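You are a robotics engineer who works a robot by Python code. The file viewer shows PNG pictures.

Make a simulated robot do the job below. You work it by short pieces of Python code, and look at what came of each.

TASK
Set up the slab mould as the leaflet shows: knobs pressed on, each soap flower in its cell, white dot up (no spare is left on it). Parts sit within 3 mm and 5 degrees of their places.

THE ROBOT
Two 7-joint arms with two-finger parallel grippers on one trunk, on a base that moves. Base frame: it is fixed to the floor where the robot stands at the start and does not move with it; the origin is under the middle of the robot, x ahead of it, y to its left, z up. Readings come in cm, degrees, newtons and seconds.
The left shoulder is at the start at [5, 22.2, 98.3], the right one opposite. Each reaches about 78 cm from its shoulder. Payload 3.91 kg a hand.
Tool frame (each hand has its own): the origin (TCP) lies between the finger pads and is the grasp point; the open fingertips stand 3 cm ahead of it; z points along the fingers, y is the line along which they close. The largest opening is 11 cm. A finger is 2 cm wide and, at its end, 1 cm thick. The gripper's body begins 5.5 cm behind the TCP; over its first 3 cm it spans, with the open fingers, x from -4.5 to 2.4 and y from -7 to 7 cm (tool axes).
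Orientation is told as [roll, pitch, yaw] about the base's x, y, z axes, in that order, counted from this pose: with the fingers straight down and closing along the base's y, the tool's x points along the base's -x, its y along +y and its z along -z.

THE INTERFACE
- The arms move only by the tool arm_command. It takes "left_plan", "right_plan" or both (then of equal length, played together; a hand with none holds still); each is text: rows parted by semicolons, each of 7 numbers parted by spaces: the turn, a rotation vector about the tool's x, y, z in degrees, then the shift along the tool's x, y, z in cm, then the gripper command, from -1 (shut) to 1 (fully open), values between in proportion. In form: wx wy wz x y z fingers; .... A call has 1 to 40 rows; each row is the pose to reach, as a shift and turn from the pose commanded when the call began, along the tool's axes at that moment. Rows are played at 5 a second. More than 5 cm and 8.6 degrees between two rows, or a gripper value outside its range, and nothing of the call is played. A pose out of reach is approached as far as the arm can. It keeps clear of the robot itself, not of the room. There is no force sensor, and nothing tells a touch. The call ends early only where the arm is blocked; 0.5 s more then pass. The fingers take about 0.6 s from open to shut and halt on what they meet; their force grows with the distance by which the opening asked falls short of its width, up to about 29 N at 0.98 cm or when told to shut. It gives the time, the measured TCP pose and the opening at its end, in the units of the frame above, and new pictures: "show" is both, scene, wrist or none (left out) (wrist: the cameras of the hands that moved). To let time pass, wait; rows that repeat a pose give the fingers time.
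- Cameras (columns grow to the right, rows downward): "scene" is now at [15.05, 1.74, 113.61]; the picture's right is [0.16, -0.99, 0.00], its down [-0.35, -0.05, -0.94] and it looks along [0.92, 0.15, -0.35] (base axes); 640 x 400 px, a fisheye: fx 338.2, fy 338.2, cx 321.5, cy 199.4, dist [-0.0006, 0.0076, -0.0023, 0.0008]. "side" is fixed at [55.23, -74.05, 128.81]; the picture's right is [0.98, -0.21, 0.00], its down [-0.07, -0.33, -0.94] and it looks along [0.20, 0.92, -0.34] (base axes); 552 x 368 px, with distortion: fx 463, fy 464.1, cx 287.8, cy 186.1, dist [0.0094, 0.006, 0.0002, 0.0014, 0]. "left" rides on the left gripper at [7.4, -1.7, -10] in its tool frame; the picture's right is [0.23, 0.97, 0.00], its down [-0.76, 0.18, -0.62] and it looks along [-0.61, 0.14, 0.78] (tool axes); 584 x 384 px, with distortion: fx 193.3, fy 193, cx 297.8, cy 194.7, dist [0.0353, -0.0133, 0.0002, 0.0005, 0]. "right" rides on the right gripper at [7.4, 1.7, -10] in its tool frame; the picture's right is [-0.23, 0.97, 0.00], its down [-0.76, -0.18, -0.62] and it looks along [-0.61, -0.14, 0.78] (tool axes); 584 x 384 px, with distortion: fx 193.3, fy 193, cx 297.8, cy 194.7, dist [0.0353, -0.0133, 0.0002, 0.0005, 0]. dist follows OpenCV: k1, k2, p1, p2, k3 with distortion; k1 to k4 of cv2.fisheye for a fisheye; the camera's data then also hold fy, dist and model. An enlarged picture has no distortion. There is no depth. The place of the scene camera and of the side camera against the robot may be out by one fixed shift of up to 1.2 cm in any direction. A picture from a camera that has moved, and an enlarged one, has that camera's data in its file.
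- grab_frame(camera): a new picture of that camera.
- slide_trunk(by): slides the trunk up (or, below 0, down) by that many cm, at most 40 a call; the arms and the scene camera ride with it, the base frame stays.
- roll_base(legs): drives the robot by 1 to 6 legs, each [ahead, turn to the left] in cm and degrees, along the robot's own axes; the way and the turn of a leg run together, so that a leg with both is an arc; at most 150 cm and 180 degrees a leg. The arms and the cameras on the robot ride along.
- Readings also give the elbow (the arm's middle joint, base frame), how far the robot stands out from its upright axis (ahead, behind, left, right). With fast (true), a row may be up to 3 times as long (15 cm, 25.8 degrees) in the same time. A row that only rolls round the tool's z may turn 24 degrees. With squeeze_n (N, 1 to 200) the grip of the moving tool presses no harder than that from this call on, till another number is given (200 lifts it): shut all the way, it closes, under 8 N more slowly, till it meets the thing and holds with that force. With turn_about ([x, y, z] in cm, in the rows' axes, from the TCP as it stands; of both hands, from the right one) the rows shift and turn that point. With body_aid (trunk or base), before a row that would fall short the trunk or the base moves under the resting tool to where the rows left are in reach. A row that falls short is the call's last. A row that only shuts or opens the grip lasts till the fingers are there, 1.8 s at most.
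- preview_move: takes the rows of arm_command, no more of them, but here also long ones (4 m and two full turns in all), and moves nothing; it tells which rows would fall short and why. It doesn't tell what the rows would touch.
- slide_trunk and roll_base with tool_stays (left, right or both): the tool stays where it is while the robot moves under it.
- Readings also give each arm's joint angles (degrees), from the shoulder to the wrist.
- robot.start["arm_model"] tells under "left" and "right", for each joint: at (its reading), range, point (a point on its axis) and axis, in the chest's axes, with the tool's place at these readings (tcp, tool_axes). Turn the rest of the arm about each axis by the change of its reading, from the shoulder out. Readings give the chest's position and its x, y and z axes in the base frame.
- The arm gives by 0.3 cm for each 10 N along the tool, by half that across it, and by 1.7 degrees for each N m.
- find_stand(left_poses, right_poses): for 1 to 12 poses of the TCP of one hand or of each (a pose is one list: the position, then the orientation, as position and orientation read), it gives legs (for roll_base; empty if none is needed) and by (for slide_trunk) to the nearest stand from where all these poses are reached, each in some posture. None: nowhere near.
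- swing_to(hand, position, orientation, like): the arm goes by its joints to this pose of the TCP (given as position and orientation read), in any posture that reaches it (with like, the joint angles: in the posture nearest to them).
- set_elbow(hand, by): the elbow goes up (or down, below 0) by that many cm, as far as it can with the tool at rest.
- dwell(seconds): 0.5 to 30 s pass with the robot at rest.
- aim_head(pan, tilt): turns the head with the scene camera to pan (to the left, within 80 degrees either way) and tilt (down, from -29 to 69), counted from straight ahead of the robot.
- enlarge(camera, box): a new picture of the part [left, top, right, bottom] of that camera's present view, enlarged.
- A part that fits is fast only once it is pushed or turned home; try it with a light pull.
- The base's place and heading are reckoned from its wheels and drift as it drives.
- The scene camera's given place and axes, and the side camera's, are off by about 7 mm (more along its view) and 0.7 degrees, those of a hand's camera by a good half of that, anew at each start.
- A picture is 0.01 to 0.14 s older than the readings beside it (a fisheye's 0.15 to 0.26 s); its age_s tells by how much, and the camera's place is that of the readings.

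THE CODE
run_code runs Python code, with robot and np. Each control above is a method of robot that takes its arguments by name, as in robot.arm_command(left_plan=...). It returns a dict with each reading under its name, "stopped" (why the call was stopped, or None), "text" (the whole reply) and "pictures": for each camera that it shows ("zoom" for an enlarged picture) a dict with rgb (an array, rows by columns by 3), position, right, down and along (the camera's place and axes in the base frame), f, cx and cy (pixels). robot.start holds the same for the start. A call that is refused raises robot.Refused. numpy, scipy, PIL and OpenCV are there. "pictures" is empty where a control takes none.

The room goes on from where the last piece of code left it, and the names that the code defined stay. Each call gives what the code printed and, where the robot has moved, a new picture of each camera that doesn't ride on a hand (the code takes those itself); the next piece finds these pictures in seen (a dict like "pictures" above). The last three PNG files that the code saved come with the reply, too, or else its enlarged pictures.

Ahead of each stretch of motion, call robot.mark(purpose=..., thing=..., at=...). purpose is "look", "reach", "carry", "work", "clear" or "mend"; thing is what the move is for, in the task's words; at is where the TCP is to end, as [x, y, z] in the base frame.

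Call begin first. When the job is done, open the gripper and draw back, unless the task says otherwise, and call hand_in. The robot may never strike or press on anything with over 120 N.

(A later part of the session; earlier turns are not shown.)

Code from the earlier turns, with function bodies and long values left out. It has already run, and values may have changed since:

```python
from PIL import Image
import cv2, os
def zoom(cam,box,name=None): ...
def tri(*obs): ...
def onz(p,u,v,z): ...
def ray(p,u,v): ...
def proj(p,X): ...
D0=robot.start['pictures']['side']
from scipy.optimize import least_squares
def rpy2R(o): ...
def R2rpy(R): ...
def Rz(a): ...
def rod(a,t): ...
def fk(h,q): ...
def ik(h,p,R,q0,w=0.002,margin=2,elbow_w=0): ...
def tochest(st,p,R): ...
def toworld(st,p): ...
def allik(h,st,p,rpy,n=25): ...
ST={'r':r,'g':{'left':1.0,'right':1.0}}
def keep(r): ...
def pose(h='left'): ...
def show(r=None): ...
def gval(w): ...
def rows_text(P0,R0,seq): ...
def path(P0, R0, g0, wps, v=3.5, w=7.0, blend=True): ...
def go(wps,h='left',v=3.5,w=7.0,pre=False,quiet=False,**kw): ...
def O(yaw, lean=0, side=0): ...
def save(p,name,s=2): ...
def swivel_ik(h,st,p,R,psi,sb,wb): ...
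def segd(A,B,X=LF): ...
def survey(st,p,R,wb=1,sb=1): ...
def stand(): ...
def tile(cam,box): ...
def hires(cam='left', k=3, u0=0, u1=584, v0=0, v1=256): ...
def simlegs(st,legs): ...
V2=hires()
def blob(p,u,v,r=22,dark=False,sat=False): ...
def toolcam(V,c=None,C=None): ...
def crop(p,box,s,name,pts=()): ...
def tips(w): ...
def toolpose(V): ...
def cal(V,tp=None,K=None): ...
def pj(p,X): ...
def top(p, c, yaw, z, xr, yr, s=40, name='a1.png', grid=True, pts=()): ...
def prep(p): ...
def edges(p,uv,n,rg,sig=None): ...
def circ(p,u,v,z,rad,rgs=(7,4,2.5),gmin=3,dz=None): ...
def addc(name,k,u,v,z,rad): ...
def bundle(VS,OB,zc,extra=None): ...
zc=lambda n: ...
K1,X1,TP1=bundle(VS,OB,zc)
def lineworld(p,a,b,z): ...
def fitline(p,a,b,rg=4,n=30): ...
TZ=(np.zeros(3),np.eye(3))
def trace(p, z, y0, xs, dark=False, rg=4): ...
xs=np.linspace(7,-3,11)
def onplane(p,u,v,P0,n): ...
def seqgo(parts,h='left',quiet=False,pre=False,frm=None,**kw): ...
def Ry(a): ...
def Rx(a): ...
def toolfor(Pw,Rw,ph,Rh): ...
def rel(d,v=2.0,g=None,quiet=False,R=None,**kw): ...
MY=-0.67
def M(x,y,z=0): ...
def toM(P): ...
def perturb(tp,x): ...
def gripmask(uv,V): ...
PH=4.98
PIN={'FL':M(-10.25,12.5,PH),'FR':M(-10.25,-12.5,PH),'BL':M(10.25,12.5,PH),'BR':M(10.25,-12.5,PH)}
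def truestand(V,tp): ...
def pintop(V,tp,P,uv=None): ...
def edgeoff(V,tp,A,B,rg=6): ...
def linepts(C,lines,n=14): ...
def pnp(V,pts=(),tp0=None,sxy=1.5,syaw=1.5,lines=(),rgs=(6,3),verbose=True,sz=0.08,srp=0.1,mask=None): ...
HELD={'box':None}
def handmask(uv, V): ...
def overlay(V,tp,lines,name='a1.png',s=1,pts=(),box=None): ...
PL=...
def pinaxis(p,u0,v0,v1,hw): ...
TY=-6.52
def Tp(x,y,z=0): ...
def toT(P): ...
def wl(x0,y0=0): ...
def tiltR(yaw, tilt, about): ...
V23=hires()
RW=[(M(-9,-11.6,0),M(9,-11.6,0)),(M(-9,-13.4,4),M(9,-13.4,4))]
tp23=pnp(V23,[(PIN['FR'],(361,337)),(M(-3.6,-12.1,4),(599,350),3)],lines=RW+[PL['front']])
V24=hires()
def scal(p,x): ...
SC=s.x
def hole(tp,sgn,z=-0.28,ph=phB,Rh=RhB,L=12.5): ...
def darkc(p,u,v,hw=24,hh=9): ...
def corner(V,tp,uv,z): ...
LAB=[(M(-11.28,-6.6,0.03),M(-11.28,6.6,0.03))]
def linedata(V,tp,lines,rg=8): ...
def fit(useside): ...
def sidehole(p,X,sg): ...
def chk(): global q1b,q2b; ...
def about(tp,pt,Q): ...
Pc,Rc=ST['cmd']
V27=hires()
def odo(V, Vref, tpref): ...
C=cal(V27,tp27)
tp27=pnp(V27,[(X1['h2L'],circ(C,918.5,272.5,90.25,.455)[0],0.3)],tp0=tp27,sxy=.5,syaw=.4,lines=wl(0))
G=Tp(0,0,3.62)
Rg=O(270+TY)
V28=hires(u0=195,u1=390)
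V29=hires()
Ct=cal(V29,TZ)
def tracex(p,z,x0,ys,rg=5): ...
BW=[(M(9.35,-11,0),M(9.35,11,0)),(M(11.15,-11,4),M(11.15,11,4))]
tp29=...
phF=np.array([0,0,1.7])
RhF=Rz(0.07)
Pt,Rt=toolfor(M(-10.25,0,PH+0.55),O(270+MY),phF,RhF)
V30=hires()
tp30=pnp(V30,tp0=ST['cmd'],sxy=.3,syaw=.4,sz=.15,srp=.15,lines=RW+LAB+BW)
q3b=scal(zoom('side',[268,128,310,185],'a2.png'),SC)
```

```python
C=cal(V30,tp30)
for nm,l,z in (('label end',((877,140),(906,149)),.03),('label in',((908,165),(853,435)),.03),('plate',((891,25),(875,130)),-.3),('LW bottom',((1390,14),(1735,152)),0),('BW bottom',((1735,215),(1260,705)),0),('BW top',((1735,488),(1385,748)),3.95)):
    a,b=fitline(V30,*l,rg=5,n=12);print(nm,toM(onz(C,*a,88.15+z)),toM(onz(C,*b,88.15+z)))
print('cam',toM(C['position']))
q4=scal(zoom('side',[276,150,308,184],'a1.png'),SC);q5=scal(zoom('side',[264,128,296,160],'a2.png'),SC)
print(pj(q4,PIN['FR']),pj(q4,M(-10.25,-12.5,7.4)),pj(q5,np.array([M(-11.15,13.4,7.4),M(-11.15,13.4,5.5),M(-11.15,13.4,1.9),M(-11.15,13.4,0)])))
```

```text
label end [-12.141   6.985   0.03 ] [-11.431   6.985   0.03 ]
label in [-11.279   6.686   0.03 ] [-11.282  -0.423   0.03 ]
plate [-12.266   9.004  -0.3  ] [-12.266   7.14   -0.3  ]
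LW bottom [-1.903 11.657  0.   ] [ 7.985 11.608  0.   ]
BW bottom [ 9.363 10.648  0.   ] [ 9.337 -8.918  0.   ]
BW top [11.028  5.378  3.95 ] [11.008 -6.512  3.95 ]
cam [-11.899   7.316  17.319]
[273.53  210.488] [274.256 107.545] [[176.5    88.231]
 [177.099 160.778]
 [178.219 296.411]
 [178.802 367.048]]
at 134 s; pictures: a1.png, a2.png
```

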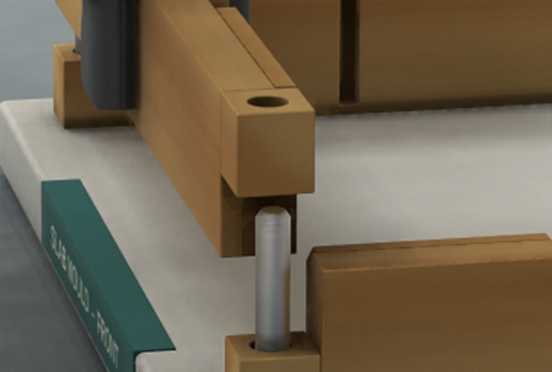

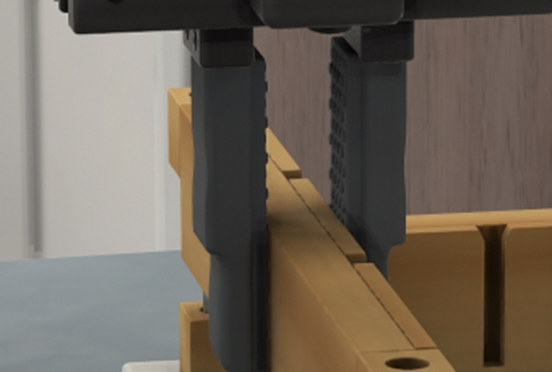

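```python
P=tp30[0]+[0.21,0.06,-0.2];Rn=Rz(-0.2)@tp30[1]
r=seqgo([('m',[(P,Rn,None)],0.5),('g',-1,1)],frm=tp30,quiet=True)
q4=scal(zoom('side',[276,150,308,184]),SC);q5=scal(zoom('side',[264,128,296,160]),SC)
m=darkc(q4,275,109);hR=toM(onplane(q4,*m,M(0,-12.5),Rz(MY)@[0,1,0]));print(hR)
a,b=fitline(q5,(176,108),(176,160),rg=8,n=8);c,d=fitline(q5,(179.5,315),(180,350),rg=4,n=8);eL=((a[0]+b[0])/2-((c[0]+d[0])/2-1.6))/38;print(a,b,c,d,eL)
if abs(hR[0]+10.25)<0.1 and abs(eL)<0.11:
    r=seqgo([('m',[(ST['cmd'][0]+[0,0,-1.25],None,None)],0.5)],frm=ST['cmd'])
a=zoom('side',[268,128,310,185],'a2.png')
```

```text
[-10.249 -12.5     7.328]
[174.931 108.   ] [175.166 160.   ] [178.714 315.011] [179.063 350.014] -0.05894105508414408
t 135.7 stop None | L [80.08, 45.84, 93.83] [0.0, -0.2, -90.5] open 1.76 
  q [35.6, 134.8, -134.3, 84.2, -0.9, 40.8, 58.3] elbow [62.69, 35.41, 133.47] base [18.54, 25.8, -87.8] chest z 118.01
at 136 s; pictures: scene, side, a2.png
```

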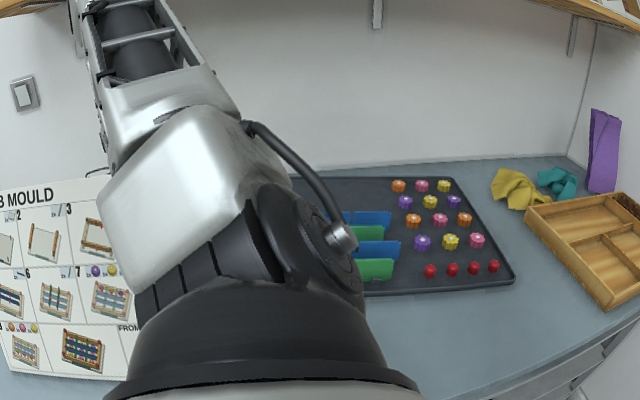

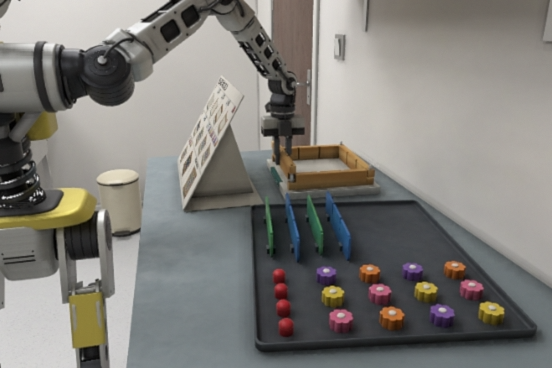

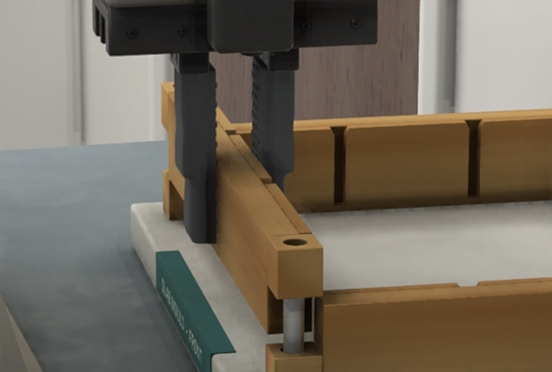

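```python
Pc,Rc=ST['cmd']
r=seqgo([('m',[(Pc+[0,0,-2.12],None,None)],1.0)],frm=ST['cmd'])
robot.mark(purpose='clear',thing='front long wall',at=list(M(-9,-14,13)))
Pc,Rc=ST['cmd'];HELD['box']=None
r=seqgo([('g',gval(3.3),1),('m',[(Pc+[0,0,5],None,None),(M(-8,-6,12),O(262),None),(M(-7,-14,13),O(245),None)],3.5,8)],frm=ST['cmd'])
V31=hires();save(V31,'a1.png',0.8);a=zoom('side',[255,135,385,205],'a2.png')
kz=scal(zoom('side',[255,262,320,342],'a3.png'),SC)
```

```text
t 137.0 stop None | L [79.98, 45.73, 91.8] [0.1, -0.2, -90.5] open 1.76 
  q [38.4, 132.6, -136.5, 83.5, -0.6, 38.6, 58.1] elbow [63.27, 35.77, 131.96] base [18.54, 25.8, -87.8] chest z 118.01
t 139.5 stop None | L [82.77, 31.82, 101.15] [0.1, -0.1, -115.2] open 3.37 
  q [14.6, 140.8, -104.1, 93.9, -7.5, 45.2, 56.8] elbow [61.03, 28.48, 139.1] base [18.54, 25.8, -87.8] chest z 118.03
at 140 s; pictures: scene, side, a1.png, a2.png, a3.png
```

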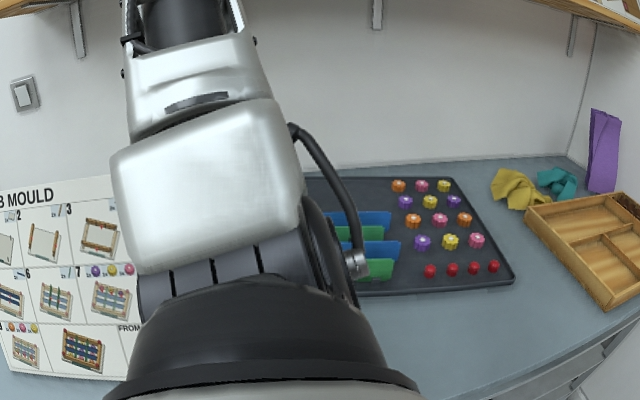

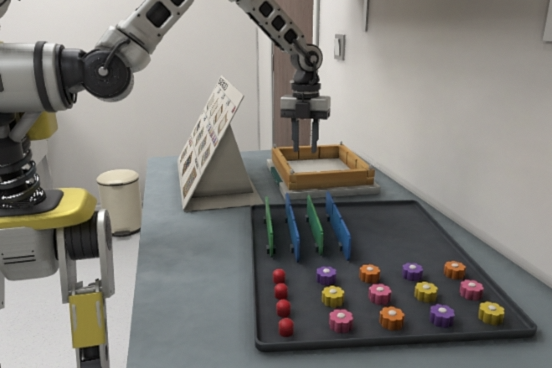

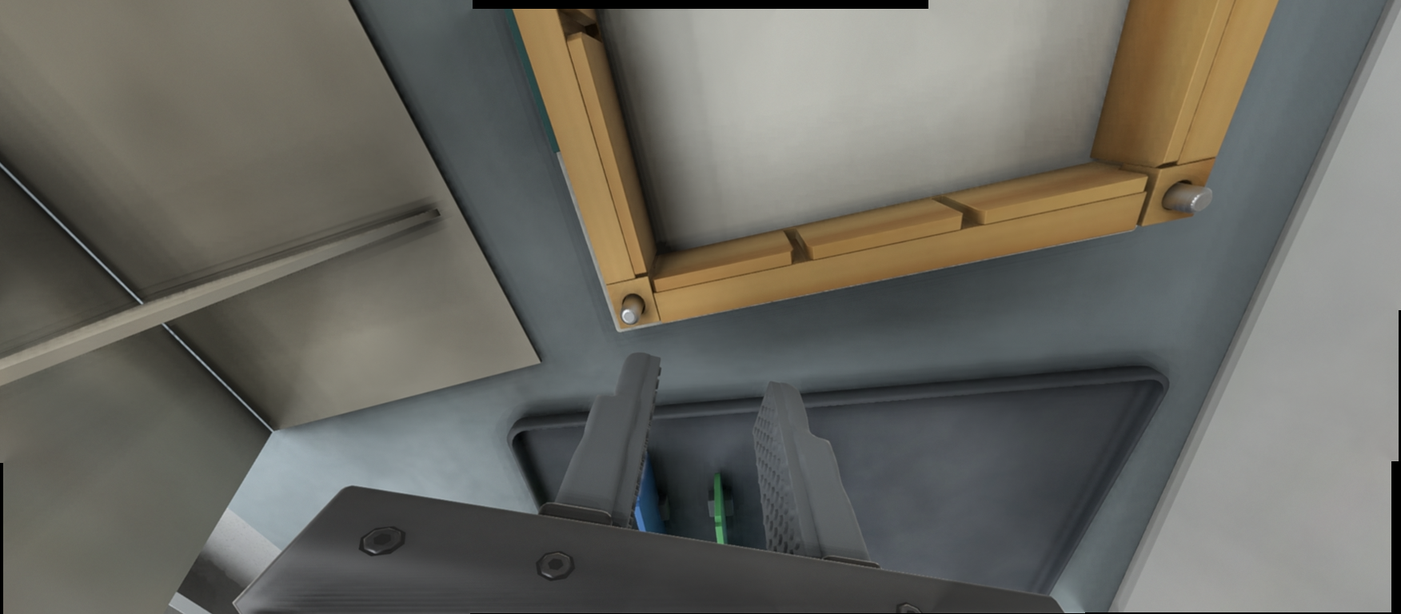

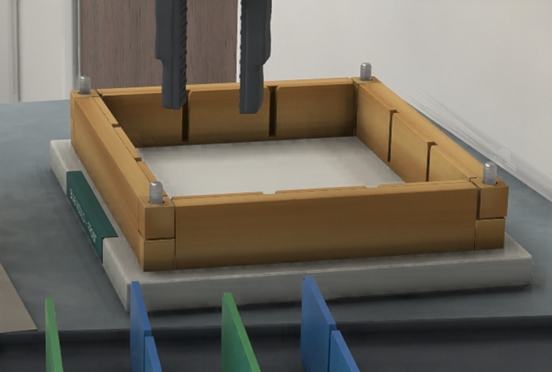

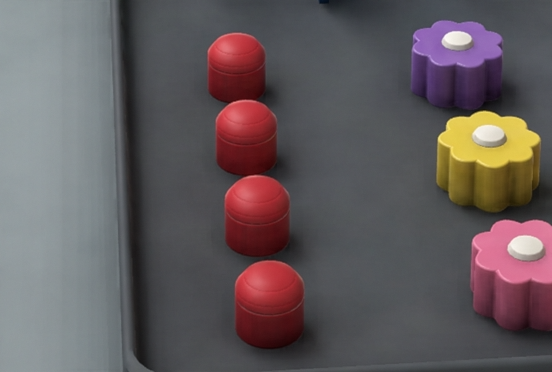

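```python
KN=[]
for u,vb,w,vs,vt in ((236.5,102,58,75,33),(246.5,175.5,61.5,146,99.5),(257.5,256.5,65,225,175.5),(269.5,349,68.5,315,261)):
    Pf=onz(kz,u,vb,86.25);d=Pf-kz['position'];dh=d*[1,1,0]/np.linalg.norm(d[:2]);dia=w/kz['f']*(d@kz['along']);c=Pf+dh*dia/2
    KN.append(c);print(c,toT(c),round(dia,2),'seam h',onplane(kz,u,vs,Pf,dh)[2]-86.25,'top h',onplane(kz,u,vt,c+dh*0.5,dh)[2]-86.25)
C2=cal(V2,TP1['2'])
for uv in ((1129.5,328.5),(1178.5,226),(1238,98)): print(toT(onz(C2,*uv,87.35)))
print('flower top',onplane(kz,457,41,X1['f11'],[0,1,0]),'bottom',onz(kz,459,108,86.25),'dia',91/kz['f']*((X1['f11']-kz['position'])@kz['along']))
def leanR(az,lean,flip=False):
    # fingers point toward azimuth az, closing axis level; camera on the far side (or the near side with flip)
    return tiltR(az+(0 if flip else 180),lean,az)
ts=truestand(V27,tp27)
def az(st,P): S=toworld(st,[5,22.22,0]);return np.degrees(np.arctan2(P[1]-S[1],P[0]-S[0]))
for st in (ts,(18.2,33,-87.5,118),(17.9,40,-87.5,118),(17.7,45,-87.5,118)):
  print(st)
  for lean in (0,25):
    for n,P in [('k1',KN[0]+[0,0,3.4]),('k4',KN[3]+[0,0,3.4])]+[(k,v+[0,0,2.4]) for k,v in PIN.items()]:
        R=leanR(az(st,P),lean);Pp=P-[0,0,2.8]-2.8*R[:,2];print('  ',lean,n,survey(st,Pp,R))
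```

```text
[69.309 -6.216 86.25 ] [-22.41  -17.301   0.   ] 2.08 seam h 1.1080978445886132 top h 1.9275301372715887
[ 68.781 -10.856  86.25 ] [-22.409 -21.97    0.   ] 2.08 seam h 1.1570814380975634 top h 2.010782552267017
[ 68.262 -15.404  86.25 ] [-22.407 -26.548   0.   ] 2.07 seam h 1.180066512790006 top h 1.9928005992633473
[ 67.722 -19.991  86.25 ] [-22.423 -31.167   0.   ] 2.05 seam h 1.2139315099837944 top h 2.021689479246305
[-22.346 -17.426   1.1  ]
[-22.393 -21.974   1.1  ]
[-22.373 -26.565   1.1  ]
flower top [77.137 -7.721 88.098] bottom [76.84  -9.205 86.25 ] dia 3.2853712059566322
(np.float64(18.56), np.float64(25.53), np.float64(-87.5), np.float64(118.01))
   0 k1 psi 5..75  best c 25.9 Ez 134 q [-43. 143. -27. 100. -11.  26.   9.]
   0 k4 psi 20..30  best c 25.6 Ez 127 q [-62. 141.   3.  70. -28.  46.  16.]
   0 FL psi -65..20  best c 8.1 Ez 127 q [  63.  143. -141.   55.  -23.   60.   11.]
   0 FR psi -65..30  best c 10.8 Ez 137 q [  14.  136. -110.  100.   -0.   34.    0.]
   0 BL far
   0 BR far
   25 k1 psi 10..70  best c 25.3 Ez 135 q [ -38.  140.  -28.  121. -158.   19.  152.]
   25 k4 psi 15..60  best c 26.1 Ez 131 q [-52. 144.  -8.  97. -97.  11.  87.]
   25 FL none
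   25 FR none
   25 BL far
   25 BR psi -60..60  best c 13.4 Ez 129 q [  17.  117. -109.   64.   -0.   26.    0.]
(18.2, 33, -87.5, 118)
   0 k1 psi 10..60  best c 22.6 Ez 131 q [-53. 142. -14.  84. -17.  37.  11.]
   0 k4 none
   0 FL psi -5..20  best c 10.3 Ez 132 q [  42.  135. -142.   73.   -0.   49.    0.]
   0 FR psi -60..60  best c 10.9 Ez 138 q [  4. 135. -95. 103.  -0.  33.   0.]
   0 BL far
   0 BR far
   25 k1 psi 10..65  best c 23.1 Ez 133 q [ -45.  143.  -19.  107. -136.   11.  130.]
   25 k4 psi 20..25  best c 22.8 Ez 128 q [-62. 144.   4.  78. -58.  18.  44.]
   25 FL none
   25 FR none
   25 BL none
   25 BR psi -55..60  best c 13.6 Ez 130 q [  2. 117. -93.  67.  -0.  25.   0.]
(17.9, 40, -87.5, 118)
   0 k1 none
   0 k4 far
   0 FL psi -70..20  best c 11.0 Ez 134 q [  30.  135. -129.   85.   -0.   42.    0.]
   0 FR psi -55..65  best c 10.9 Ez 138 q [ -7. 135. -81. 102.  -0.  33.   0.]
   0 BL far
   0 BR far
   25 k1 psi 15..55  best c 20.4 Ez 131 q [-53. 142.  -8.  92. -81.  12.  71.]
   25 k4 none
   25 FL none
   25 FR none
   25 BL psi -50..45  best c 10.9 Ez 125 q [  44.  114. -137.   46.   -0.   36.    0.]
   25 BR psi -50..65  best c 13.5 Ez 129 q [-11. 117. -78.  66.  -0.  25.   0.]
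(17.7, 45, -87.5, 118)
   0 k1 none
   0 k4 far
   0 FL psi -65..25  best c 11.2 Ez 136 q [  23.  134. -120.   91.   -0.   39.    0.]
   0 FR psi -30..70  best c 10.8 Ez 137 q [-14. 136. -71. 100.  -0.  34.   0.]
   0 BL far
   0 BR far
   25 k1 psi 20..35  best c 17.2 Ez 128 q [-60. 141.   1.  79. -60.  18.  46.]
   25 k4 far
   25 FL none
   25 FR none
   25 BL psi -60..55  best c 12.0 Ez 127 q [  31.  114. -124.   54.   -0.   32.    0.]
   25 BR psi -45..65  best c 13.1 Ez 129 q [-21. 117. -67.  63.  -0.  27.   0.]
at 140 s; pictures: none, as the robot has not moved
```

```python
KN=[Tp(-22.39,y,0) for y in (-17.35,-21.97,-26.56,-31.16)]
def kpose(P,a,lean,h=0.35):
    # tip centre h above the knob's foot P
    R=leanR(a,lean);return np.array(P)+[0,0,h+np.sin(np.radians(lean))+0.55/np.cos(np.radians(lean))*0]+R[:,2]*0.0-3.0*R[:,2]+np.r_[R[:2,2],0]*0.75,R
for k in (3,2):
  for a,l in ((0,0),(-30,18),(0,18),(20,18)): print('k',k+1,a,l,survey(ts,*kpose(KN[k],a,l)))
for l in (14,18,22): print('BR',l,survey(ts,*kpose(M(10.25,-12.5,4),10,l)))
for st in ((18.1,36,-87.5,118),(17.95,39,-87.5,118)):
  print(st)
  for a,l in ((-40,28),(-20,28),(0,28)): print(' k1',a,l,survey(st,*kpose(KN[0],a,l)))
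  for l in (25,28,32): print(' BL',l,survey(st,*kpose(M(10.25,12.5,4),22,l)))
  print(' FL',survey(st,*kpose(M(-10.25,12.5,4),0,0)))
  for n,p,y in [('b1',Tp(-18.56,0,5),263),('b2',Tp(-9.28,0,5),263),('g1',Tp(-23.2,0,5),263),('B far',M(3.2,0,5),269),('B near',M(-3.2,0,5),269),('G left',M(0,3.95,5),179)]: print(' ',n,survey(st,p,O(y)))
```

```text
k 4 0 0 psi 20..30  best c 25.6 Ez 127 q [-62. 141.   3.  70. -28.  46.  73.]
k 4 -30 18 psi 20..50  best c 26.1 Ez 130 q [-55. 144.  -0.  88. -66.  29.  82.]
k 4 0 18 psi 25..35  best c 26.0 Ez 128 q [-60. 143.   8.  81. -64.  45. 108.]
k 4 20 18 none
k 3 0 0 psi 15..55  best c 25.7 Ez 130 q [-54. 141.  -8.  82. -24.  39.  69.]
k 3 -30 18 psi 20..60  best c 25.7 Ez 132 q [-48. 141.  -7.  99. -77.  26.  91.]
k 3 0 18 psi 20..55  best c 26.0 Ez 131 q [-53. 143.  -2.  92. -67.  37. 112.]
k 3 20 18 psi 25..45  best c 25.7 Ez 129 q [-57. 141.   5.  86. -64.  48. 126.]
BR 14 psi -60..55  best c 11.8 Ez 125 q [  24.  110. -115.   45.    0.   49.   -1.]
BR 18 psi -60..60  best c 13.0 Ez 127 q [  20.  113. -112.   53.    0.   41.   -1.]
BR 22 psi -60..60  best c 13.4 Ez 128 q [  18.  115. -110.   59.    1.   33.   -1.]
(18.1, 36, -87.5, 118)
 k1 -40 28 psi 15..60  best c 22.0 Ez 132 q [ -49.  143.  -10.  102. -114.   20.  119.]
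 k1 -20 28 psi 20..55  best c 21.8 Ez 131 q [-53. 143.  -3.  98. -97.  33. 121.]
 k1 0 28 psi 25..45  best c 21.4 Ez 129 q [-57. 142.   5.  90. -85.  46. 126.]
 BL 25 psi 10..35  best c 8.9 Ez 123 q [  62.  117. -144.   37.  -12.   42.    3.]
 BL 28 psi 5..40  best c 9.9 Ez 124 q [  55.  117. -143.   43.   -6.   34.    1.]
 BL 32 psi -5..40  best c 10.6 Ez 125 q [  48.  117. -141.   50.    2.   26.   -3.]
 FL psi -70..20  best c 10.6 Ez 133 q [  37.  135. -136.   79.   -0.   46.  -33.]
  b1 psi -5..60  best c 16.3 Ez 134 q [-37. 139. -42.  98.  -0.  29. 115.]
  b2 psi -30..60  best c 16.4 Ez 129 q [-45. 129. -38.  72.  -0.  45. 110.]
  g1 psi 0..35  best c 16.0 Ez 136 q [-35. 143. -41. 109.  -0.  22. 118.]
  B far psi -55..50  best c 11.3 Ez 125 q [  33.  111. -125.   48.   -0.   59.   75.]
  B near psi -60..55  best c 12.7 Ez 131 q [  22.  123. -116.   75.   -0.   45.   73.]
  G left psi -60..50  best c 12.0 Ez 127 q [  36.  117. -129.   58.   -0.   54.  -20.]
(17.95, 39, -87.5, 118)
 k1 -40 28 psi 20..55  best c 20.4 Ez 130 q [ -53.  141.   -4.   95. -102.   23.  105.]
 k1 -20 28 psi 25..45  best c 20.1 Ez 129 q [-57. 141.   5.  90. -92.  38. 113.]
 k1 0 28 psi 30..30  best c 19.6 Ez 127 q [-63. 141.  13.  82. -83.  51. 121.]
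 BL 25 psi -10..45  best c 10.5 Ez 124 q [  47.  114. -140.   43.   -1.   38.    2.]
 BL 28 psi -55..45  best c 11.1 Ez 125 q [  43.  115. -136.   49.   -1.   31.    2.]
 BL 32 psi -55..45  best c 11.4 Ez 127 q [  40.  117. -133.   55.   -2.   23.    3.]
 FL psi -75..20  best c 10.9 Ez 134 q [  32.  135. -131.   84.   -0.   43.  -30.]
  b1 psi -5..55  best c 15.6 Ez 134 q [-41. 140. -37.  93.  -0.  32. 118.]
  b2 psi -25..60  best c 15.0 Ez 128 q [-51. 129. -32.  66.  -0.  48. 113.]
  g1 psi 5..35  best c 15.1 Ez 135 q [-36. 141. -35. 104. -11.  26. 131.]
  B far psi -55..55  best c 11.9 Ez 126 q [  24.  111. -115.   51.   -0.   58.   78.]
  B near psi -60..55  best c 12.9 Ez 132 q [  17.  122. -109.   77.   -0.   44.   76.]
  G left psi -60..55  best c 12.5 Ez 128 q [  28.  117. -121.   61.   -0.   52.  -17.]
at 140 s; pictures: none, as the robot has not moved
```

```python
tp31=pnp(V31,[(PIN['FR'],(786,395)),(PIN['BR'],(1503,250))],tp0=ST['cmd'],sxy=.5,syaw=.3,sz=.12)
KPROF=[(1.0,0),(1.035,0.04),(1.035,1.35),(0.99,1.55),(0.85,1.75),(0.6,1.9),(0.3,1.98)]
def khull(C,foot,R=np.eye(3)):
    a=np.linspace(0,2*np.pi,40,endpoint=False);X=np.concatenate([np.c_[r*np.cos(a),r*np.sin(a),0*a+h] for r,h in KPROF])@R.T+foot
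    return cv2.convexHull(pj(C,X).astype(np.float32))
def redmask(V):
    s=prep(V);R_,G_,B_=s;return ((R_>1.75*G_+8)&(R_>1.6*B_+8)&(G_<1.35*B_+6)).astype(np.uint8)
def knobfit(V,tp,foot,sz=0.05,R=np.eye(3),held=False,name=None,sy=1):
    C=cal(V,tp);m=redmask(V);m=cv2.morphologyEx(m,cv2.MORPH_CLOSE,np.ones((5,5),np.uint8));n,l,st_,cen=cv2.connectedComponentsWithStats(m)
    c0=pj(C,foot+R@[0,0,1]);k=1+np.argmin([np.linalg.norm(c-c0)+(1e4 if s[4]<150 else 0) for c,s in zip(cen[1:],st_[1:])])
    cnt=max(cv2.findContours((l==k).astype(np.uint8),cv2.RETR_EXTERNAL,cv2.CHAIN_APPROX_NONE)[0],key=len)[:,0].astype(float)[::2]
    hb=HELD['box'];HELD['box']=None;ok=~handmask(cnt,V)&~gripmask(cnt,V)&(cnt[:,1]>14);HELD['box']=hb;cnt=cnt[ok]
    def f(x):
        h=khull(C,foot+x,R);return np.r_[[(cv2.pointPolygonTest(h,(float(u),float(v)),True)-0.3)/3 for u,v in cnt],x[2]/sz,x[1]/sy]
    s=least_squares(f,np.zeros(3),diff_step=None,x_scale=0.1,jac=lambda x:np.array([(f(x+d)-f(x-d))/0.02 for d in np.eye(3)*0.01]).T,loss='soft_l1',f_scale=0.3)
    if name:
        im=V['rgb'].copy();cv2.polylines(im,[(khull(C,foot+s.x,R)*8).astype(np.int32)],True,(0,255,0),1,cv2.LINE_AA,3);u,v=c0.astype(int)
        Image.fromarray(im[max(v-130,0):v+130,max(u-160,0):u+160]).resize((640,520),Image.BICUBIC).save(name)
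    return foot+s.x,round(float(np.median(np.abs(s.fun[:-2]))*3),2),len(cnt)
Rg=O(225);G=KN[2]+[0,0,3.35]
robot.mark(purpose='reach',thing='knob for the front right pin',at=list(G))
pl=[('m',[([77,8,99],O(232),None),(G+[0.5,2,6],Rg,gval(3.6)),(G+[0,0,3.5],Rg,None)],4.0,8)]
print(seqgo(pl,frm=tp31,pre=True))
r=seqgo(pl,frm=tp31)
V32=hires(u0=195,u1=390);tp32=ST['cmd']
k=knobfit(V32,tp32,KN[2],name='a1.png');print(k,k[0]-KN[2],toolpose(V32)[0]-tp32[0])
```

```text
pts [ 0.  -0.1 -0.   0. ] shift [-0.271  0.065 -0.049 -0.     0.003 -0.174] -> M [ -7.272 -13.938  12.951] [  -0.003   -0.002 -114.504]
every row is in reach
t 143.1 stop None | L [68.12, -15.52, 93.21] [0.0, 0.4, -135.0] open 3.56 
  q [-47.5, 135.6, -2.0, 82.9, -38.3, 46.7, 123.8] elbow [62.78, 5.78, 130.92] base [18.54, 25.8, -87.8] chest z 118.05
(array([ 67.965, -15.393,  86.128]), 0.39, 113) [-0.313  0.025 -0.122] [-0.146 -0.127  0.006]
at 143 s; pictures: scene, side, a1.png
```

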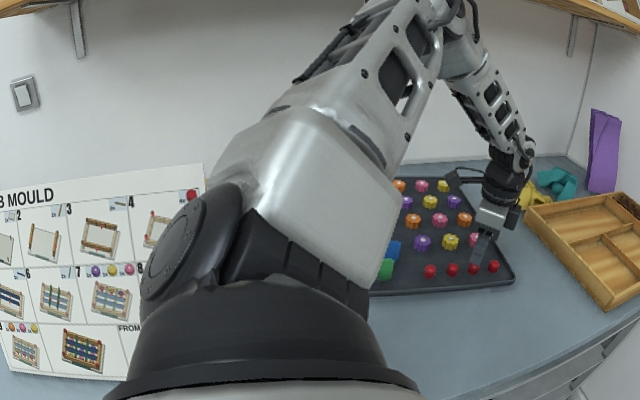

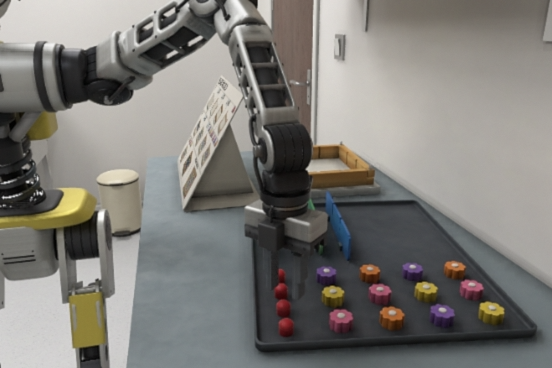

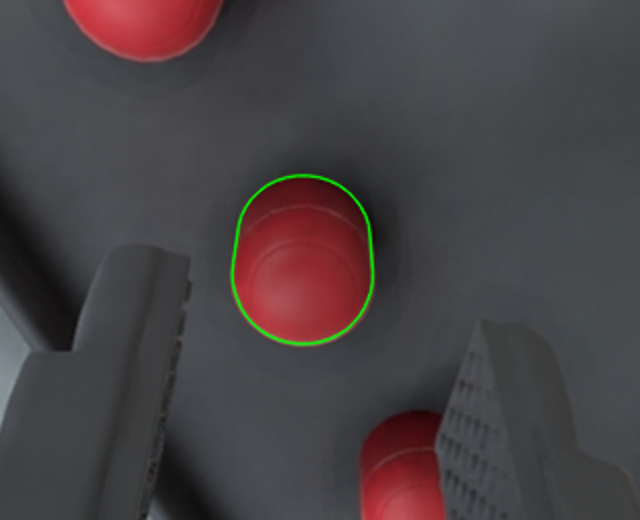

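```python
G=np.array([67.98,-15.37,89.55])
r=seqgo([('m',[(G+[0,0,2],Rg,None),(G,Rg,None)],2.0),('g',-1,1)],frm=tp32)
robot.mark(purpose='carry',thing='knob for the front right pin',at=list(M(-10.25,-12.5,7.3)))
Rp=O(250)
pl=[('m',[(G+[0,0,3],None,None)],1.5),('m',[(G+[1.5,3,8],None,None),([77,20,100],O(245),None),(M(-10.25,-14,11.5),Rp,None),(M(-10.25,-12.5,10.3),Rp,None)],3.8)]
r=seqgo(pl,frm=ST['cmd'])
V33=hires();HELD['box']=None
kh=knobfit(V33,TZ,np.array([0,0,3.3]),sz=0.15,R=np.diag([1,-1,-1.]),name='a2.png');print(kh)
overlay(V33,ST['cmd'],RW+LAB+[PL['front']],pts=PIN.values(),s=0.8)
q4=scal(zoom('side',[274,135,312,190],'a3.png'),SC)
```

```text
t 144.8 stop None | L [67.79, -15.3, 89.55] [0.3, -0.1, -135.1] open 2.01 
  q [-53.3, 135.2, -0.6, 82.6, -38.3, 41.5, 124.1] elbow [62.92, 4.29, 128.98] base [18.54, 25.8, -87.8] chest z 118.05
t 149.5 stop None | L [79.87, 33.27, 98.53] [0.0, -0.2, -109.8] open 2.01 
  q [36.1, 145.9, -105.7, 100.2, -38.5, 45.2, 82.5] elbow [58.77, 36.72, 136.8] base [18.54, 25.8, -87.8] chest z 118.06
(array([-0.265,  0.012,  3.671]), 0.45, 61)
at 149 s; pictures: scene, side, a2.png, a1.png, a3.png
```

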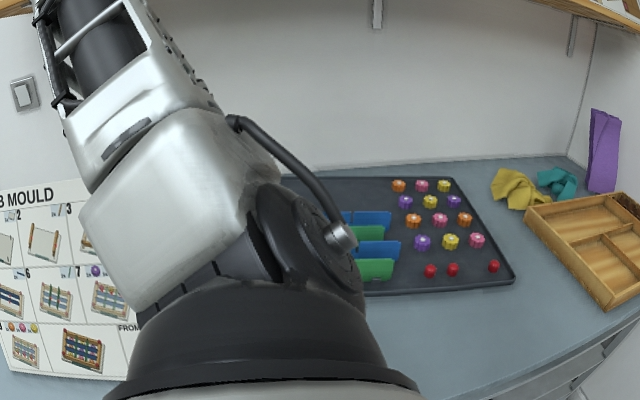

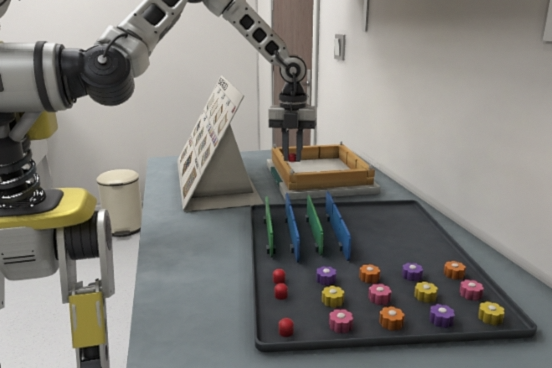

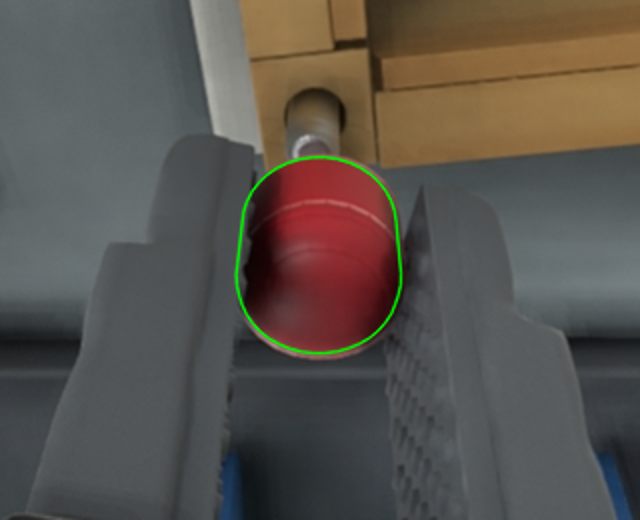

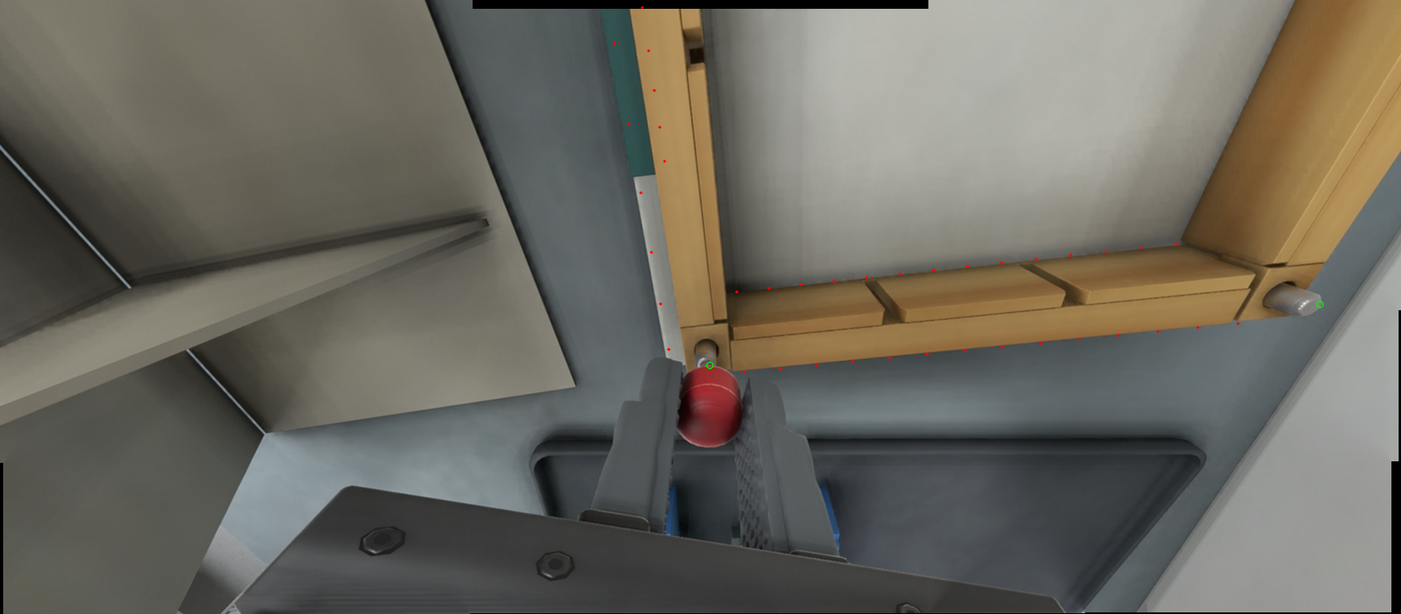

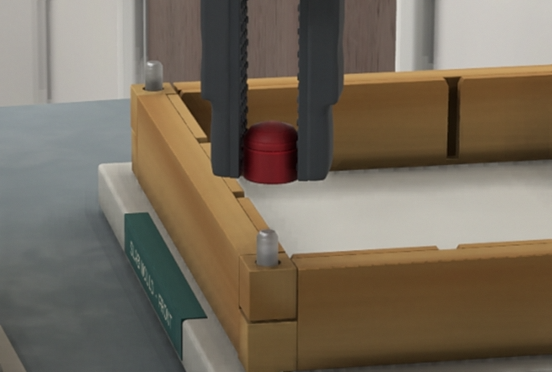

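```python
def knobfit2(V,tp,foot,R=np.eye(3),name=None,sy=1,sz=0.03):
    C=cal(V,tp);x=np.zeros(3);a=np.linspace(0,2*np.pi,120,endpoint=False);X0=np.concatenate([np.c_[r*np.cos(a),r*np.sin(a),0*a+h] for r,h in KPROF])@R.T+foot
    for rg in (9,4,3):
        uv=pj(C,X0+x);i=cv2.convexHull(uv.astype(np.float32),returnPoints=False)[:,0];X=X0[i];uv=uv[i]
        t=np.roll(uv,-1,0)-np.roll(uv,1,0);t/=np.linalg.norm(t,axis=1)[:,None];n=np.c_[t[:,1],-t[:,0]]
        d,g=edges(V,uv,n,rg);hb=HELD['box'];HELD['box']=None;ok=(g>3)&~handmask(uv,V)&~gripmask(uv,V);HELD['box']=hb;E=uv+d[:,None]*n
        s=least_squares(lambda y:np.r_[((pj(C,X+y)-E)*n).sum(1)[ok]/3,y[2]/sz,y[1]/sy],x,loss='cauchy',f_scale=0.4);x=s.x
    if name:
        im=V['rgb'].copy();cv2.polylines(im,[(khull(C,foot+x,R)*8).astype(np.int32)],True,(0,255,0),1,cv2.LINE_AA,3);u,v=pj(C,foot+R@[0,0,1]).astype(int)
        Image.fromarray(im[max(v-130,0):v+110,max(u-130,0):u+130]).resize((520,480),Image.BICUBIC).save(name)
    return foot+x,round(float(np.median(np.abs(s.fun[:-2]))*3),2),int(ok.sum())
FLIP=np.diag([1,-1,-1.])
kh=knobfit2(V33,TZ,np.array([-0.05,0,3.28]),R=FLIP,name='a1.png');print(kh)
C=cal(V33,ST['cmd']);hc=circ(C,883.5,440,88.15+3.95,.455,rgs=(4,2));print(hc)
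tp33=pnp(V33,[(M(-10.25,-12.5,3.95),hc[0],1.2),(PIN['FR'],(881,456),1.5),(PIN['BR'],(1641,384),1)],tp0=ST['cmd'],sxy=.5,syaw=.3,sz=.1)
K=tp33[0]+tp33[1]@kh[0];print('knob foot',toM(K),'side pred',pj(q4,K+[0,0,0.7]),pj(q4,PIN['FR']))
```

```text
(array([-0.071, -0.004,  3.273]), 0.33, 61)
(array([882.996, 438.393]), np.float64(0.47762737258901977), 0.13403175963173375)
 pts [-0.4  0.8  0.4 -0.5  0.  -0.1] shift [ 0.148 -0.052  0.026 -0.003  0.005  0.385] -> M [-10.101 -12.55   10.326] [  -0.003   -0.005 -108.945]
knob foot [-10.128 -12.617   7.053] side pred [272.409 159.171] [267.946 231.42 ]
at 149 s; pictures: a1.png
```

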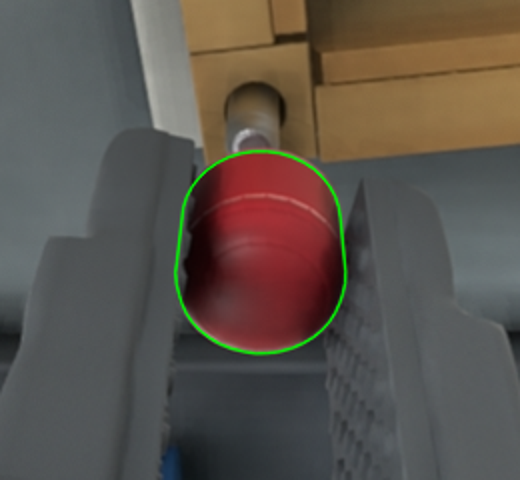

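```python
P=tp33[0]+(M(-10.25,-12.5,7.05)-K)+[0.02,0,0]
r=seqgo([('m',[(P+[0,0,-1.5],None,None)],1.0),('m',[(P+[0,0,-2.75],None,None)],0.5)],frm=tp33)
def kside(pin,name='a3.png'):
    c=proj(D0,pin);q=scal(zoom('side',[int(c[0])-14,int(c[1])-14,int(c[0])+14,int(c[1])+8],name),SC);return q
q=kside(PIN['FR']);print(pj(q,np.array([M(-10.25,-12.5,z) for z in (3.95,4.3,4.98)])))
V34=hires(u0=195,u1=390);print(knobfit2(V34,TZ,np.array([-0.05,0,3.28]),R=FLIP,name='a1.png'))
```

```text
t 151.5 stop None | L [79.9, 33.36, 95.76] [0.0, -0.2, -109.8] open 2.01 
  q [37.3, 142.5, -109.0, 100.1, -39.1, 40.9, 82.8] elbow [60.18, 36.68, 135.41] base [18.54, 25.8, -87.8] chest z 118.05
[[272.172 280.966]
 [272.318 260.374]
 [272.601 220.246]]
(array([-0.025, -0.007,  3.282]), 0.13, 62)
at 152 s; pictures: scene, side, a3.png, a1.png
```

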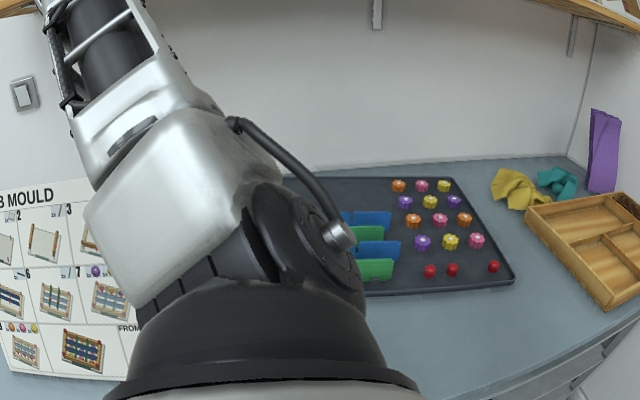

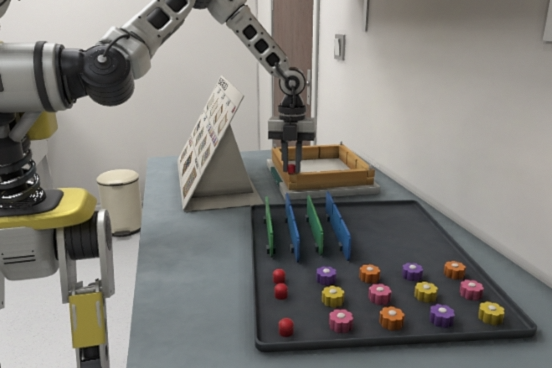

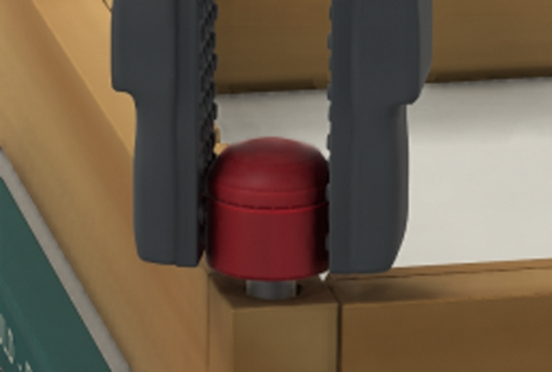

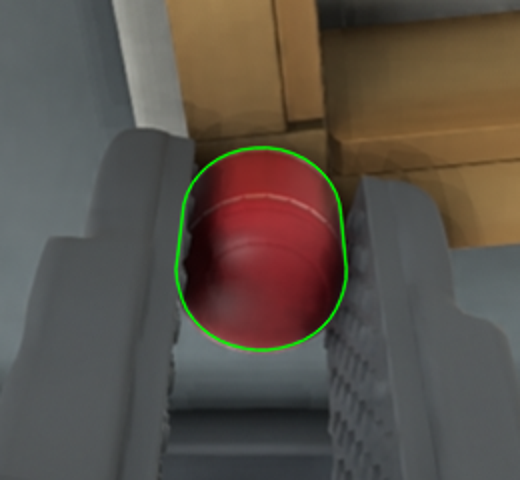

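```python
robot.mark(purpose='work',thing='press the front right knob on',at=list(M(-10.25,-12.5,7.2)))
Pc,Rc=ST['cmd']
r=seqgo([('m',[(Pc+[0.03,0,-0.9],None,None)],0.35),('g',-1,1)],frm=ST['cmd'])
q=kside(PIN['FR'])
V34=hires(u0=195,u1=390);print(knobfit2(V34,TZ,np.array([-0.05,0,3.28]),R=FLIP,sz=0.2))
```

```text
t 152.8 stop None | L [79.77, 33.26, 95.22] [0.2, 0.0, -109.9] open 2.01 
  q [37.5, 141.7, -109.5, 100.0, -39.2, 40.1, 82.9] elbow [60.2, 36.23, 135.12] base [18.54, 25.8, -87.8] chest z 118.07
(array([-0.156,  0.022,  3.468]), 0.16, 59)
at 153 s; pictures: scene, side, a3.png
```

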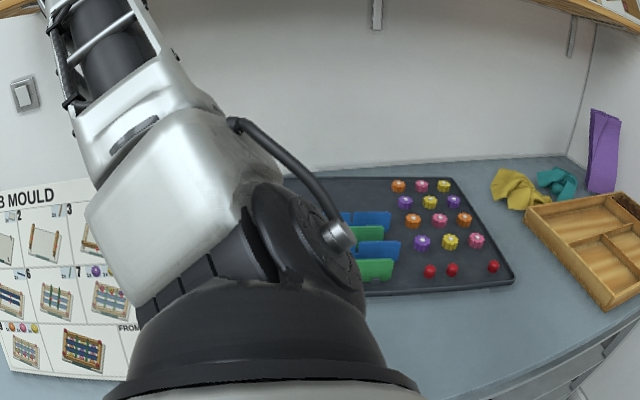

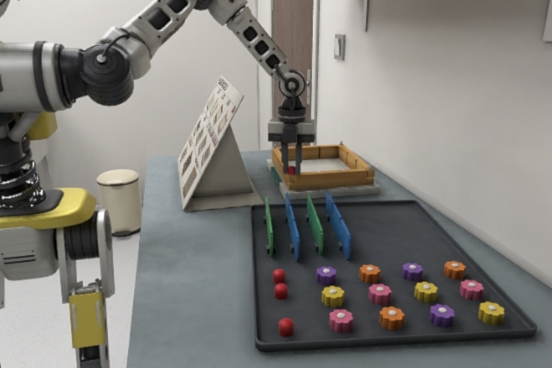

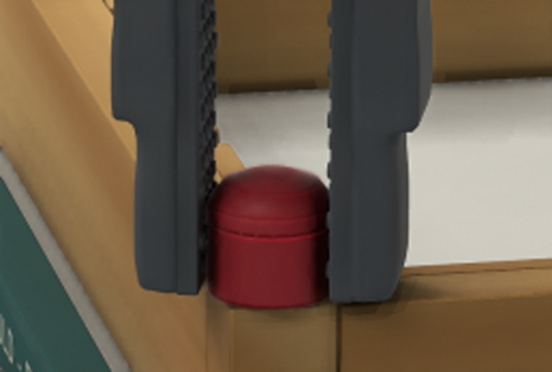

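```python
Pc,Rc=ST['cmd']
r=seqgo([('m',[(Pc+[0,0,-0.2],None,None)],0.35),('g',-1,1),('m',[(Pc+[0,0,0.4],None,None)],0.5)],frm=ST['cmd'],quiet=True)
Pc,Rc=ST['cmd']
r=seqgo([('g',-1,2),('m',[(Pc+[0,0,0.6],None,None)],0.3)],frm=ST['cmd'],squeeze_n=2)
q=kside(PIN['FR'])
```

```text
t 155.8 stop None | L [79.86, 33.17, 95.86] [0.0, -0.2, -109.9] open 2.07 
  q [36.9, 142.6, -108.8, 100.3, -38.8, 40.9, 82.7] elbow [60.01, 36.55, 135.51] base [18.54, 25.8, -87.8] chest z 118.0
at 156 s; pictures: scene, side, a3.png
```

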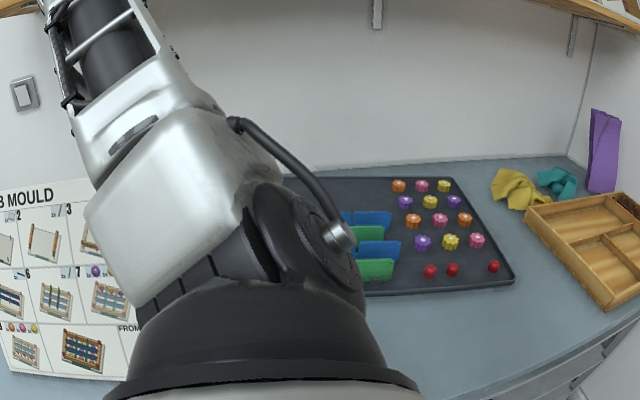

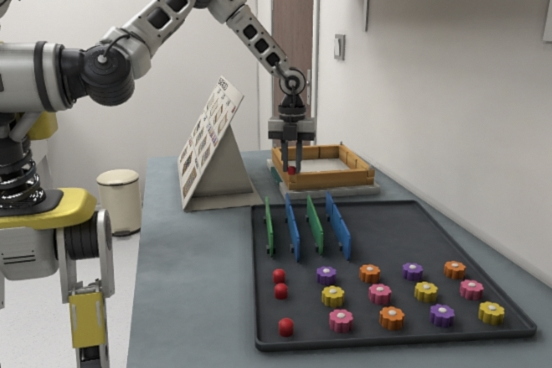

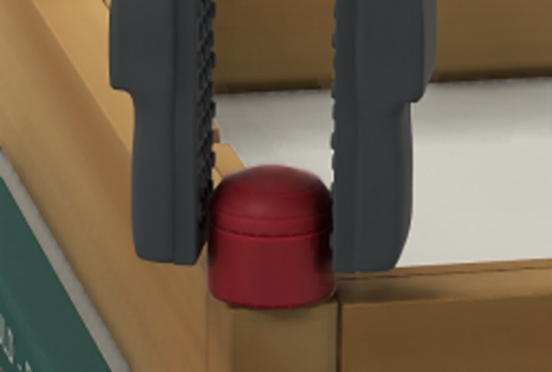

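```python
robot.mark(purpose='clear',thing='front right knob',at=list(M(-10.25,-14,12)))
Pc,Rc=ST['cmd']
r=seqgo([('g',gval(3.4),1)],frm=ST['cmd'],squeeze_n=200,quiet=True)
G,Rg=kpose(KN[3]+[-0.1,0,0],-30,18,h=0.25)
robot.mark(purpose='reach',thing='knob for the back right pin',at=list(G))
pl=[('m',[(Pc+[0,0,3],None,None),([77,18,100],O(220),None),([71,-6,98],leanR(-15,12),None),(G+[0,0,3.5],Rg,None)],4.0,8)]
print(seqgo(pl,frm=ST['cmd'],pre=True))
r=seqgo(pl,frm=ST['cmd'])
V35=hires(u0=195,u1=390);tp35=ST['cmd']
k=knobfit2(V35,tp35,knobfit(V35,tp35,KN[3],sz=0.01)[0],name='a1.png');print(k,k[0]-KN[3])
```

```text
every row is in reach
t 160.6 stop None | L [66.37, -19.19, 93.41] [-0.1, 18.0, 149.6] open 3.38 
  q [-49.1, 134.7, 8.7, 91.9, -77.9, 42.1, 85.8] elbow [62.73, 5.44, 129.83] base [18.54, 25.8, -87.8] chest z 118.0
(array([ 68.093, -20.488,  86.251]), 0.35, 124) [ 0.337 -0.5    0.001]
at 161 s; pictures: scene, side, a1.png
```

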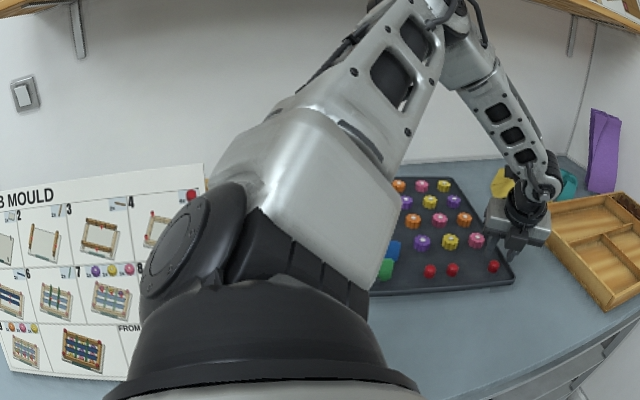

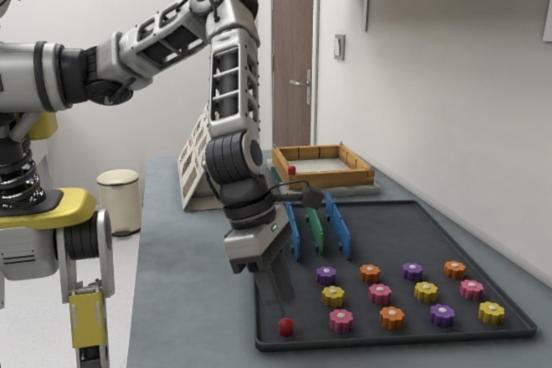

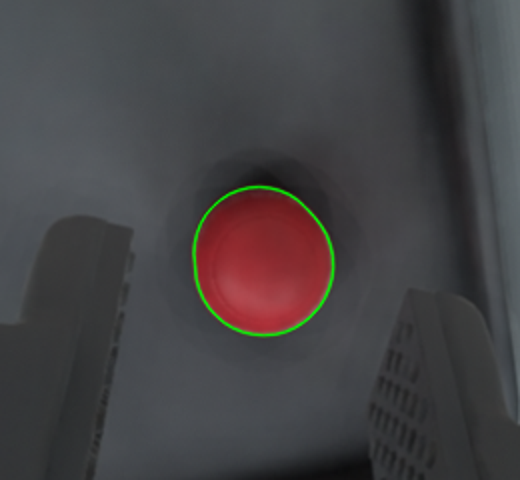

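```python
COR={'c':np.array([80,33.,0]),'d':np.array([0.25,-0.16,0]),'y':0.27}
def cor(P,R): return COR['c']+COR['d']+Rz(COR['y'])@(P-COR['c']),Rz(COR['y'])@R
def cur(V=None): return cor(*(toolpose(V) if V is not None else pose()))
G,Rg=kpose(k[0],-30,18,h=0.25)
r=seqgo([('m',[(G+[0,0,2],Rg,None),(G,Rg,None)],2.0),('g',-1,1)],frm=tp35)
V36=hires(u0=195,u1=390);tp36=ST['cmd']
kf=knobfit2(V36,tp36,k[0]);phK=tp36[1].T@(kf[0]-tp36[0]);RhK=tp36[1].T@Rz(0);print(kf,phK)
robot.mark(purpose='carry',thing='knob for the back right pin',at=list(M(9.5,-12.5,7.3)))
tp=cur(V36);G=tp[0];Rp=leanR(5,18);Pp=M(10.25,-12.5,7.3)-Rp@phK
pl=[('m',[(G+[0,0,2.5],None,None)],1.5),('m',[(G+[2,4,8],None,None),([86,14,100],leanR(-5,18),None),(Pp+[-1,-2,1.5],Rp,None),(Pp,Rp,None)],3.8)]
print(seqgo(pl,frm=tp,pre=True))
r=seqgo(pl,frm=tp)
V37=hires();overlay(V37,cur(V37),RW+BW,pts=PIN.values(),s=0.8)
kh=knobfit2(V37,TZ,phK,R=RhK,name='a2.png');print(kh)
q=scal(zoom('side',[352,138,390,185],'a3.png'),SC)
```

```text
t 162.2 stop None | L [66.81, -19.92, 89.97] [0.0, 18.0, 149.6] open 1.98 
  q [-56.5, 135.8, 10.2, 87.8, -78.3, 38.2, 86.6] elbow [62.14, 3.32, 128.16] base [18.54, 25.8, -87.8] chest z 118.0
(array([ 68.063, -20.455,  86.255]), 0.19, 55) [-0.433 -0.014  3.444]
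every row is in reach
t 167.5 stop None | L [99.59, 32.83, 98.83] [0.0, 18.2, -175.4] open 1.98 
  q [53.0, 122.6, -104.2, 55.1, -49.7, 50.1, 15.3] elbow [66.43, 34.64, 126.28] base [18.54, 25.8, -87.8] chest z 118.0
(array([-0.469, -0.014,  3.586]), 0.17, 54)
at 167 s; pictures: scene, side, a1.png, a2.png, a3.png
```

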